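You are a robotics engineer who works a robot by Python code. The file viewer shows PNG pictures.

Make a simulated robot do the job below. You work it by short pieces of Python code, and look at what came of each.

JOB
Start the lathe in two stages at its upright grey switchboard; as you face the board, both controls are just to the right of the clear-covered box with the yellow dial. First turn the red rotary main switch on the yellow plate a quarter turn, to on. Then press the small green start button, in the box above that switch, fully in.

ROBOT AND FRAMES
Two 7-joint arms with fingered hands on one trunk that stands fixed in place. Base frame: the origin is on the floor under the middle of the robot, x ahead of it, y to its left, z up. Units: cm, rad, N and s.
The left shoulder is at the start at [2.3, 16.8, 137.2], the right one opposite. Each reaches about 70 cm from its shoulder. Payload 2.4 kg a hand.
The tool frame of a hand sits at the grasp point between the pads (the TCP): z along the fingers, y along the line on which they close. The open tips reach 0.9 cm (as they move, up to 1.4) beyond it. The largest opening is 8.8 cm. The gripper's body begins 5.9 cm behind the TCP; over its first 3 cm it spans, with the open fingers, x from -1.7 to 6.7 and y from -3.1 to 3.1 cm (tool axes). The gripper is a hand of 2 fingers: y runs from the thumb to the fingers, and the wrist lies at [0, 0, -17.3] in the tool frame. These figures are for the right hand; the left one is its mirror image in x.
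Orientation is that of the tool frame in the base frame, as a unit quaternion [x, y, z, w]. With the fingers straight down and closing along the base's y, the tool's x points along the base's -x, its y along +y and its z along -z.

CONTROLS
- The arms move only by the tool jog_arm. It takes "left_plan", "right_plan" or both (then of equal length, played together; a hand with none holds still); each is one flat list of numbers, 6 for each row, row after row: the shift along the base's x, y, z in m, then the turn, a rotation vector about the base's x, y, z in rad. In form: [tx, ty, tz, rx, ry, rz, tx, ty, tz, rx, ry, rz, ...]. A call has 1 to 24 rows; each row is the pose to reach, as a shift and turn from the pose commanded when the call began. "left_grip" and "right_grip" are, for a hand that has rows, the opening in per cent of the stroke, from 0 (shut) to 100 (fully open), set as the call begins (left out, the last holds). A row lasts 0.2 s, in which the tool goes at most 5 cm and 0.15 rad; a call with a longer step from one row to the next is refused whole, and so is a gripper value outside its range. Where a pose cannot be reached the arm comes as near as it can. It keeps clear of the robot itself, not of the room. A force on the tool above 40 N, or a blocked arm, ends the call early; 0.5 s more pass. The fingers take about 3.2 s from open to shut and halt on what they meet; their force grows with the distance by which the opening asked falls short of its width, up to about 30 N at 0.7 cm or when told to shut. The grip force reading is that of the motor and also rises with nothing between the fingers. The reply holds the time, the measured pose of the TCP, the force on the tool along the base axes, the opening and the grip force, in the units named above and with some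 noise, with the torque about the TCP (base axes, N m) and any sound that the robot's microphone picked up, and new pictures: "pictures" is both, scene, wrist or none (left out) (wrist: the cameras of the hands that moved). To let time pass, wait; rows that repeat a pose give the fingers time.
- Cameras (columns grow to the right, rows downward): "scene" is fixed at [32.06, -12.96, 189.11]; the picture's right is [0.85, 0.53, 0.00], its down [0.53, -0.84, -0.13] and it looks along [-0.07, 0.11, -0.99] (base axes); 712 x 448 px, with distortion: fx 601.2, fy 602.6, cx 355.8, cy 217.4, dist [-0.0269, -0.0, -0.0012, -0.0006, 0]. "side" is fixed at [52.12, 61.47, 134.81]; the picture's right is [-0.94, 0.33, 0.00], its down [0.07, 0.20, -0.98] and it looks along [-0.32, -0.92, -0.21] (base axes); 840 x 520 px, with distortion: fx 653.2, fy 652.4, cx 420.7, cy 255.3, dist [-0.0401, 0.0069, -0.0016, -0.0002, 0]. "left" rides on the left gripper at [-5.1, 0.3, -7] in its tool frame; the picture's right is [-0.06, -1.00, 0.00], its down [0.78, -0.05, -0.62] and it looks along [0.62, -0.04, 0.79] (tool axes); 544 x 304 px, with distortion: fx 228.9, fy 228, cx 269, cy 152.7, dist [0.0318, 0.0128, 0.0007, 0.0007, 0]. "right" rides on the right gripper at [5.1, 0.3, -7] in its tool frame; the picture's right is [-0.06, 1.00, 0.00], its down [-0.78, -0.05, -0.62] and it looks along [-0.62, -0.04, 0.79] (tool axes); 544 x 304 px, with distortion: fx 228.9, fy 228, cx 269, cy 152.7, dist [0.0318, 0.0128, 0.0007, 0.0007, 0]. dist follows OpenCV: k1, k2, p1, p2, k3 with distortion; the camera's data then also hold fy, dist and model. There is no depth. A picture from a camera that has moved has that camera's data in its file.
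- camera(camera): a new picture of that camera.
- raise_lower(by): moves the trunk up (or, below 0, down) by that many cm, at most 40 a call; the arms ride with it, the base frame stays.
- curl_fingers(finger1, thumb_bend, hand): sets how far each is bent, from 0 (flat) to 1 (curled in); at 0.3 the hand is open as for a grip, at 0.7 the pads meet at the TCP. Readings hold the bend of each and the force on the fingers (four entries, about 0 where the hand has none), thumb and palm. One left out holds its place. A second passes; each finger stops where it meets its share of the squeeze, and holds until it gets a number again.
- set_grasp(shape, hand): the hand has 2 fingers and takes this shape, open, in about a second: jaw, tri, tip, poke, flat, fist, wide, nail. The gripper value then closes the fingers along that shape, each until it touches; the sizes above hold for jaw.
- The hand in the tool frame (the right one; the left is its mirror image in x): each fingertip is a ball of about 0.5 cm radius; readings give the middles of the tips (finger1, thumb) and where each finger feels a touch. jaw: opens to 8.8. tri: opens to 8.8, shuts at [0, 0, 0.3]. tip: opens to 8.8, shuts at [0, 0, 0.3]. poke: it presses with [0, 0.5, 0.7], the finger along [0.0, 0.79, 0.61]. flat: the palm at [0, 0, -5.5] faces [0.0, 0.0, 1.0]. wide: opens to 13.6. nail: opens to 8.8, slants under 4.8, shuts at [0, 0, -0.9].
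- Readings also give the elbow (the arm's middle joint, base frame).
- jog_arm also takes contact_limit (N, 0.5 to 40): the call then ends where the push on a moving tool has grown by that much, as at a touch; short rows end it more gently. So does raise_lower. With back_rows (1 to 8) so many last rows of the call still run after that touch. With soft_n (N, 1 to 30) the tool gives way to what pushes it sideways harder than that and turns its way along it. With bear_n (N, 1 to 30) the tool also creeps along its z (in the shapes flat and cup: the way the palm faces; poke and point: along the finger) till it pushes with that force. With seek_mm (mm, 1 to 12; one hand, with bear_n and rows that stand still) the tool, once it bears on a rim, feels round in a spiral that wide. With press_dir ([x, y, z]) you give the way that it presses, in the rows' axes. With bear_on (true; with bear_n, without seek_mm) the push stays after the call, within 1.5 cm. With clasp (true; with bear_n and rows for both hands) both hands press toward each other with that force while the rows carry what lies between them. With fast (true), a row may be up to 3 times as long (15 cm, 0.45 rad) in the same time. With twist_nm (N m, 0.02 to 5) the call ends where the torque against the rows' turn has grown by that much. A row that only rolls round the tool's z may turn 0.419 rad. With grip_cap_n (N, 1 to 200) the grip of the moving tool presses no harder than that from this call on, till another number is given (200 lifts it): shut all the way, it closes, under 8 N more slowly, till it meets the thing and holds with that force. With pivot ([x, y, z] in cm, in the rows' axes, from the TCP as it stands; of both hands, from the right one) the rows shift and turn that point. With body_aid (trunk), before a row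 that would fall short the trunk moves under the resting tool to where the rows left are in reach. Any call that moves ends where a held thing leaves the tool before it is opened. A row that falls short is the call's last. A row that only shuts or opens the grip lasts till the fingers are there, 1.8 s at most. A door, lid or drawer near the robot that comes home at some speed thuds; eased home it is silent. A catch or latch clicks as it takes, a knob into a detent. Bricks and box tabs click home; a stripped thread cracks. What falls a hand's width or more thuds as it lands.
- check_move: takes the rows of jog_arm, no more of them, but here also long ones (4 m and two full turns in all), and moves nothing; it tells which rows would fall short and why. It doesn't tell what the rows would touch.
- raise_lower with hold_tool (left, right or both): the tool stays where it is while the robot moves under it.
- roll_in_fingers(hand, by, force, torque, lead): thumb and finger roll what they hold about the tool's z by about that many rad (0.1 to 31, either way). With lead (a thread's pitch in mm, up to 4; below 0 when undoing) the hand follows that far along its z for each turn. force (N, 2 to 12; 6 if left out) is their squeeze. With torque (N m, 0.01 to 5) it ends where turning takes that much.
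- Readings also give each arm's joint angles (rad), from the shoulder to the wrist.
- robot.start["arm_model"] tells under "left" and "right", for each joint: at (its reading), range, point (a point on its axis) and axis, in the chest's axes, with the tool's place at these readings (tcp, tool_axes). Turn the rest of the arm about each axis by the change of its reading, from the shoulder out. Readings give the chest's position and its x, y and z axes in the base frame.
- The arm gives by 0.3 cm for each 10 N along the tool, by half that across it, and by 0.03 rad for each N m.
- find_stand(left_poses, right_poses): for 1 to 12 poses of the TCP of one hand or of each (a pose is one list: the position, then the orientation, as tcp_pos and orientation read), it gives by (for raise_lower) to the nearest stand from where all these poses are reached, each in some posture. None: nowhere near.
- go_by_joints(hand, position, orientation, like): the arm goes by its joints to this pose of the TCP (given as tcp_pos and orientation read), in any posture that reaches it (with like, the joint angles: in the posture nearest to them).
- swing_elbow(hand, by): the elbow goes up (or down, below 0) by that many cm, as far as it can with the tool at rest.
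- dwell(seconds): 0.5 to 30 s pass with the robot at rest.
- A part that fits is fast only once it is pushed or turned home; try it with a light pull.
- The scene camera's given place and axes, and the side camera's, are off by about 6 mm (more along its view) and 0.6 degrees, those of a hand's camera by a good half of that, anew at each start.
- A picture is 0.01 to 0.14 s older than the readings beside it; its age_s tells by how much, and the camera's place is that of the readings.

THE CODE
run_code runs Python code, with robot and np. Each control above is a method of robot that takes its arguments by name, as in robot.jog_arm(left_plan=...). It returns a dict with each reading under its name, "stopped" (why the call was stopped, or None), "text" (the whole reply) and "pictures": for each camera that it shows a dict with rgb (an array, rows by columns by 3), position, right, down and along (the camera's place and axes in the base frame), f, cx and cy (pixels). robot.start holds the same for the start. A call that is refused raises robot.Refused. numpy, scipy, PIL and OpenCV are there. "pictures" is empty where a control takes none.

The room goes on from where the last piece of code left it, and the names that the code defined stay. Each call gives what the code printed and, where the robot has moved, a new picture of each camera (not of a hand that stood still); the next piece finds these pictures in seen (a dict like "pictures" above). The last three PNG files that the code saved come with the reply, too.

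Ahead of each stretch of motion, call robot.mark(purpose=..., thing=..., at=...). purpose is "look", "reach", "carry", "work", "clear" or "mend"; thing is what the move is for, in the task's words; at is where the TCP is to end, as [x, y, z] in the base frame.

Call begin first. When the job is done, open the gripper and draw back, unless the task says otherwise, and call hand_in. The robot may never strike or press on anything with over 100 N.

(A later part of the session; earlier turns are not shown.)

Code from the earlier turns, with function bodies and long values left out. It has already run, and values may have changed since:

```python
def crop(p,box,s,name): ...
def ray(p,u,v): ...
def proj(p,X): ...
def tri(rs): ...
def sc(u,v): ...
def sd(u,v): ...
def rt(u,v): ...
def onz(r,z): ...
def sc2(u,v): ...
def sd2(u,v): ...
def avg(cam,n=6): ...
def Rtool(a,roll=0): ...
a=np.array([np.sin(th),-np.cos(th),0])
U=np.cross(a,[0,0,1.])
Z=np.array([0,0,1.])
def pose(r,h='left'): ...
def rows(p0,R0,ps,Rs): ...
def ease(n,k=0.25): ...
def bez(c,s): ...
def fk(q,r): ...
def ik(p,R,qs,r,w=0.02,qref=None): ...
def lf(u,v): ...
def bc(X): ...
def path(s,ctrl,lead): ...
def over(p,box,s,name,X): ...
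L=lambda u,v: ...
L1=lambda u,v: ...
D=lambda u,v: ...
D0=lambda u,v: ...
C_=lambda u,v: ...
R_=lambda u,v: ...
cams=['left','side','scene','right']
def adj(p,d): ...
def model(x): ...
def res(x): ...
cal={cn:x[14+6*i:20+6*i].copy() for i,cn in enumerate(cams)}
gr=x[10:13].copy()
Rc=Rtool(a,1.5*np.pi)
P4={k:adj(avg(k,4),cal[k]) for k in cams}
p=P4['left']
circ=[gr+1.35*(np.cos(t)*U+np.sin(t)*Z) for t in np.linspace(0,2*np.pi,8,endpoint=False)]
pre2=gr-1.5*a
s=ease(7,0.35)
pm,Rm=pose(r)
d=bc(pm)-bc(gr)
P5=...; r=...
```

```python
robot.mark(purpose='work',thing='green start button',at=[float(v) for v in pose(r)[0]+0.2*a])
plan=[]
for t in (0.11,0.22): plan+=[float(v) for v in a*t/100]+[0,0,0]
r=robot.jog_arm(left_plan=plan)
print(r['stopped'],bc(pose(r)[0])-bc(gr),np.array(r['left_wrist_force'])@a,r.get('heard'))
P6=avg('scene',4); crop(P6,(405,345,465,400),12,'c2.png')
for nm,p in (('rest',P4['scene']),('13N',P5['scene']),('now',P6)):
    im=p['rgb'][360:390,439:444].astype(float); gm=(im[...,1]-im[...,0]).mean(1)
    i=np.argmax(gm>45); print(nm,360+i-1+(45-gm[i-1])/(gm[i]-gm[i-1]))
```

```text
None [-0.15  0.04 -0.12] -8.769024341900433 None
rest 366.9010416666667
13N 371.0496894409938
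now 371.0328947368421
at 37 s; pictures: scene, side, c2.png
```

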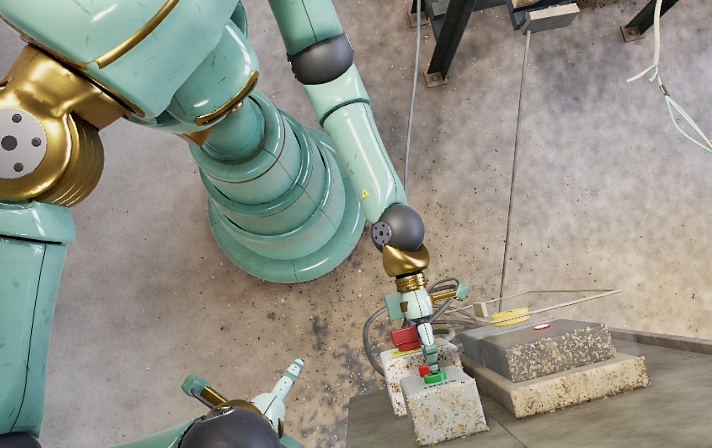

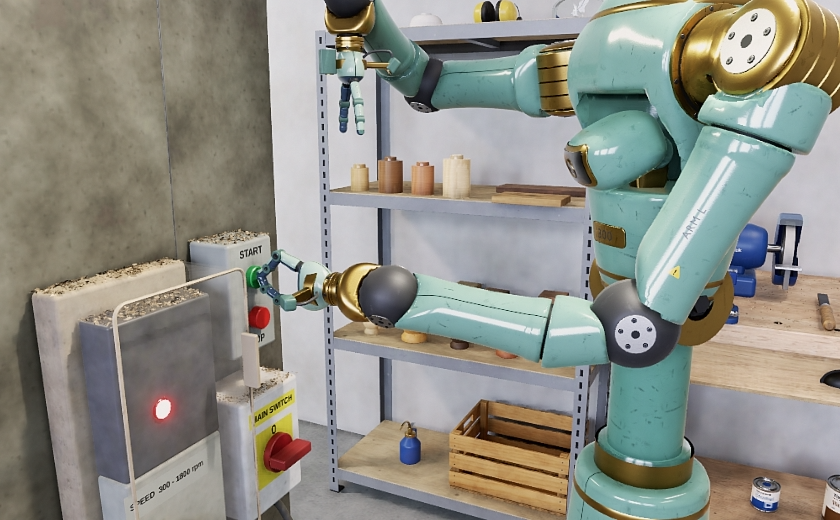

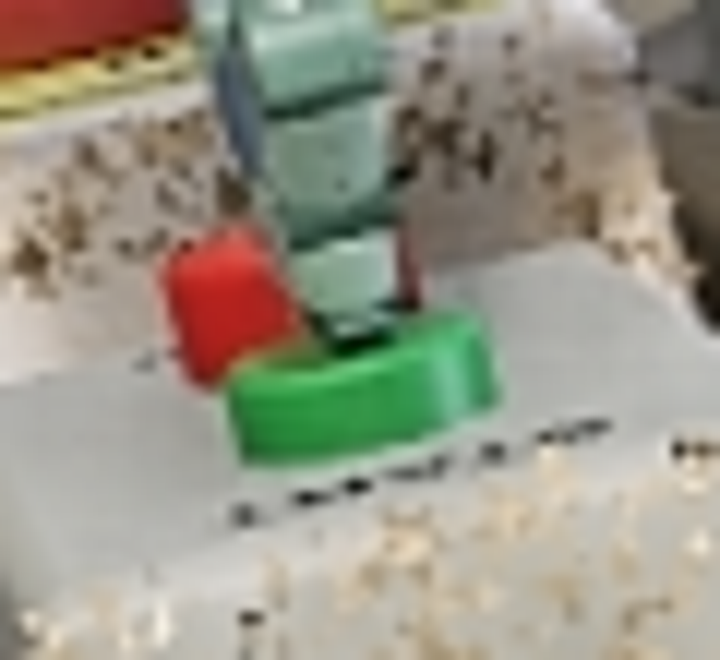

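```python
pm,Rm=pose(r)
end=pm-11*a
plan=[]
for t in ease(10,0.25): plan+=[float(v) for v in -a*0.11*t]+[0,0,0]
c=robot.check_move(left_plan=plan)['text']; print(c)
if 'every row is in reach' in c:
    robot.mark(purpose='clear',thing='green start button',at=[float(v) for v in end])
    r=robot.jog_arm(left_plan=plan,left_grip=100); print(r['text'])
    crop(avg('side',3),(120,220,400,520),3,'c1.png')
```

```text
every row is in reach
left fingertips at the last pose, as now bent (base frame): [[37.1, -7.9, 116.0], [37.0, -7.8, 116.3]]
clock: 43.9
left_tcp_pos: [37.18, -7.95, 115.61]
left_orientation: [-0.275, 0.653, -0.651, 0.272]
left_wrist_force: [0.5, -0.2, -1.0]
left_moment: [-0.02, -0.01, -0.02]
left_finger_gap: 8.72
left_finger_force: 0.1
left_shape: jaw
left_bend: [0.29, 0.31]
left_finger forces: [0.0, 0.1, 0.0, 0.0, 0.0, 0.0]
left_fingertips: [[0.04, 4.99, 0.25], [0.01, -4.95, 0.25]]
left_joint angles: [-0.047, 0.054, -0.525, 1.883, -2.311, 0.339, -0.78]
left_elbow: [3.04, 17.07, 112.49]
right_tcp_pos: [31.05, -25.81, 133.13]
right_orientation: [-0.001, 1.0, 0.001, 0.0]
right_wrist_force: [0.9, -0.2, -0.2]
right_moment: [0.0, 0.0, -0.02]
right_finger_gap: 8.79
right_finger_force: 0.0
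right_shape: jaw
right_bend: [0.3, 0.3]
right_finger forces: [0.0, 0.1, 0.1, 0.0, 0.0, 0.0]
right_fingertips: [[-0.05, 4.93, 0.4], [0.0, -4.97, 0.29]]
right_joint angles: [1.421, 1.196, -0.958, 2.046, 1.74, -2.011, -0.702]
right_elbow: [14.45, -40.73, 139.3]
left joints allow a turn about the tool's z of: [2.967, -0.524]
trunk travel left (down, up): [-62.6, 22.4]
chest position: [0.44, -0.17, 139.8]
chest axes: [[1.0, 0.0, -0.0099], [0.0, 1.0, 0.0013], [0.0099, -0.0013, 0.9999]]
at 46 s; pictures: scene, left, side, c1.png
```

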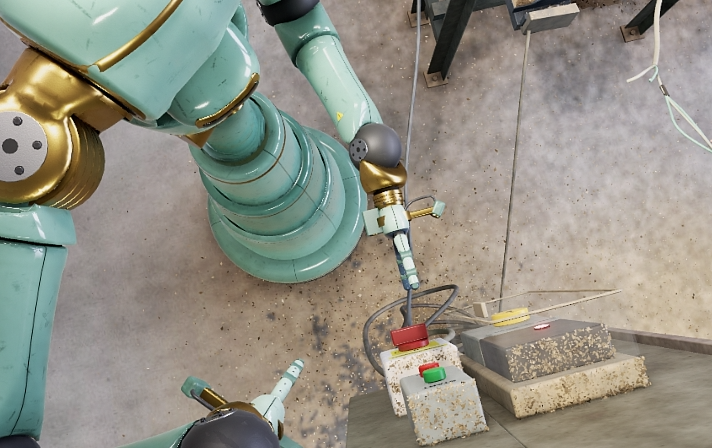

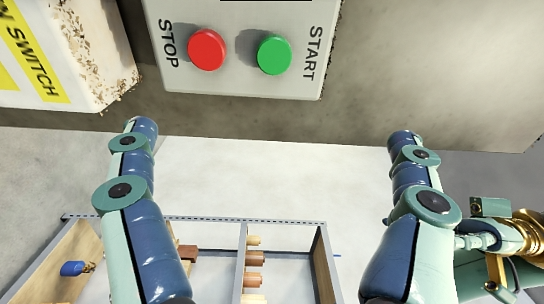

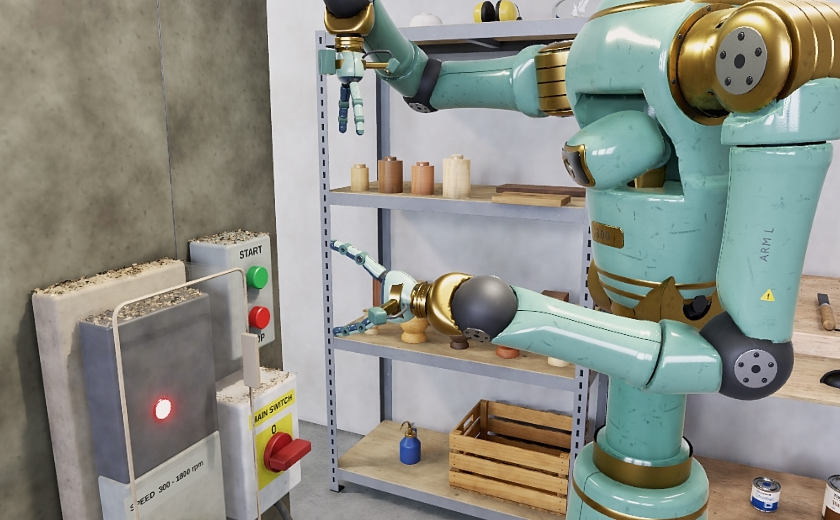

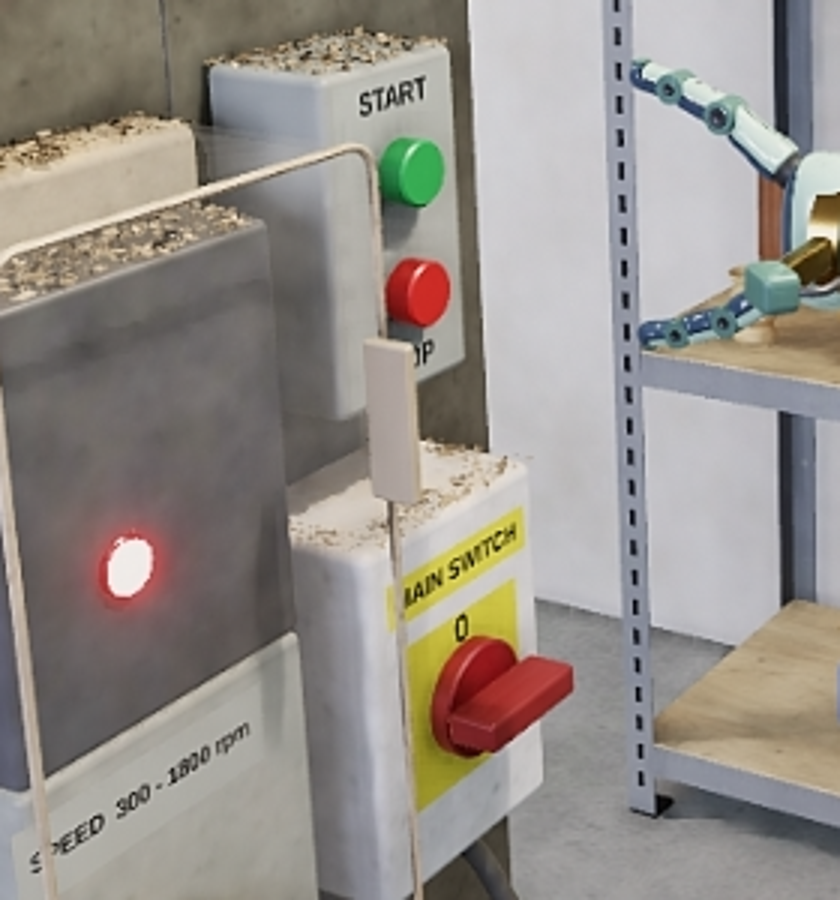

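Request:
hand_in()

```text
Handed in.
```

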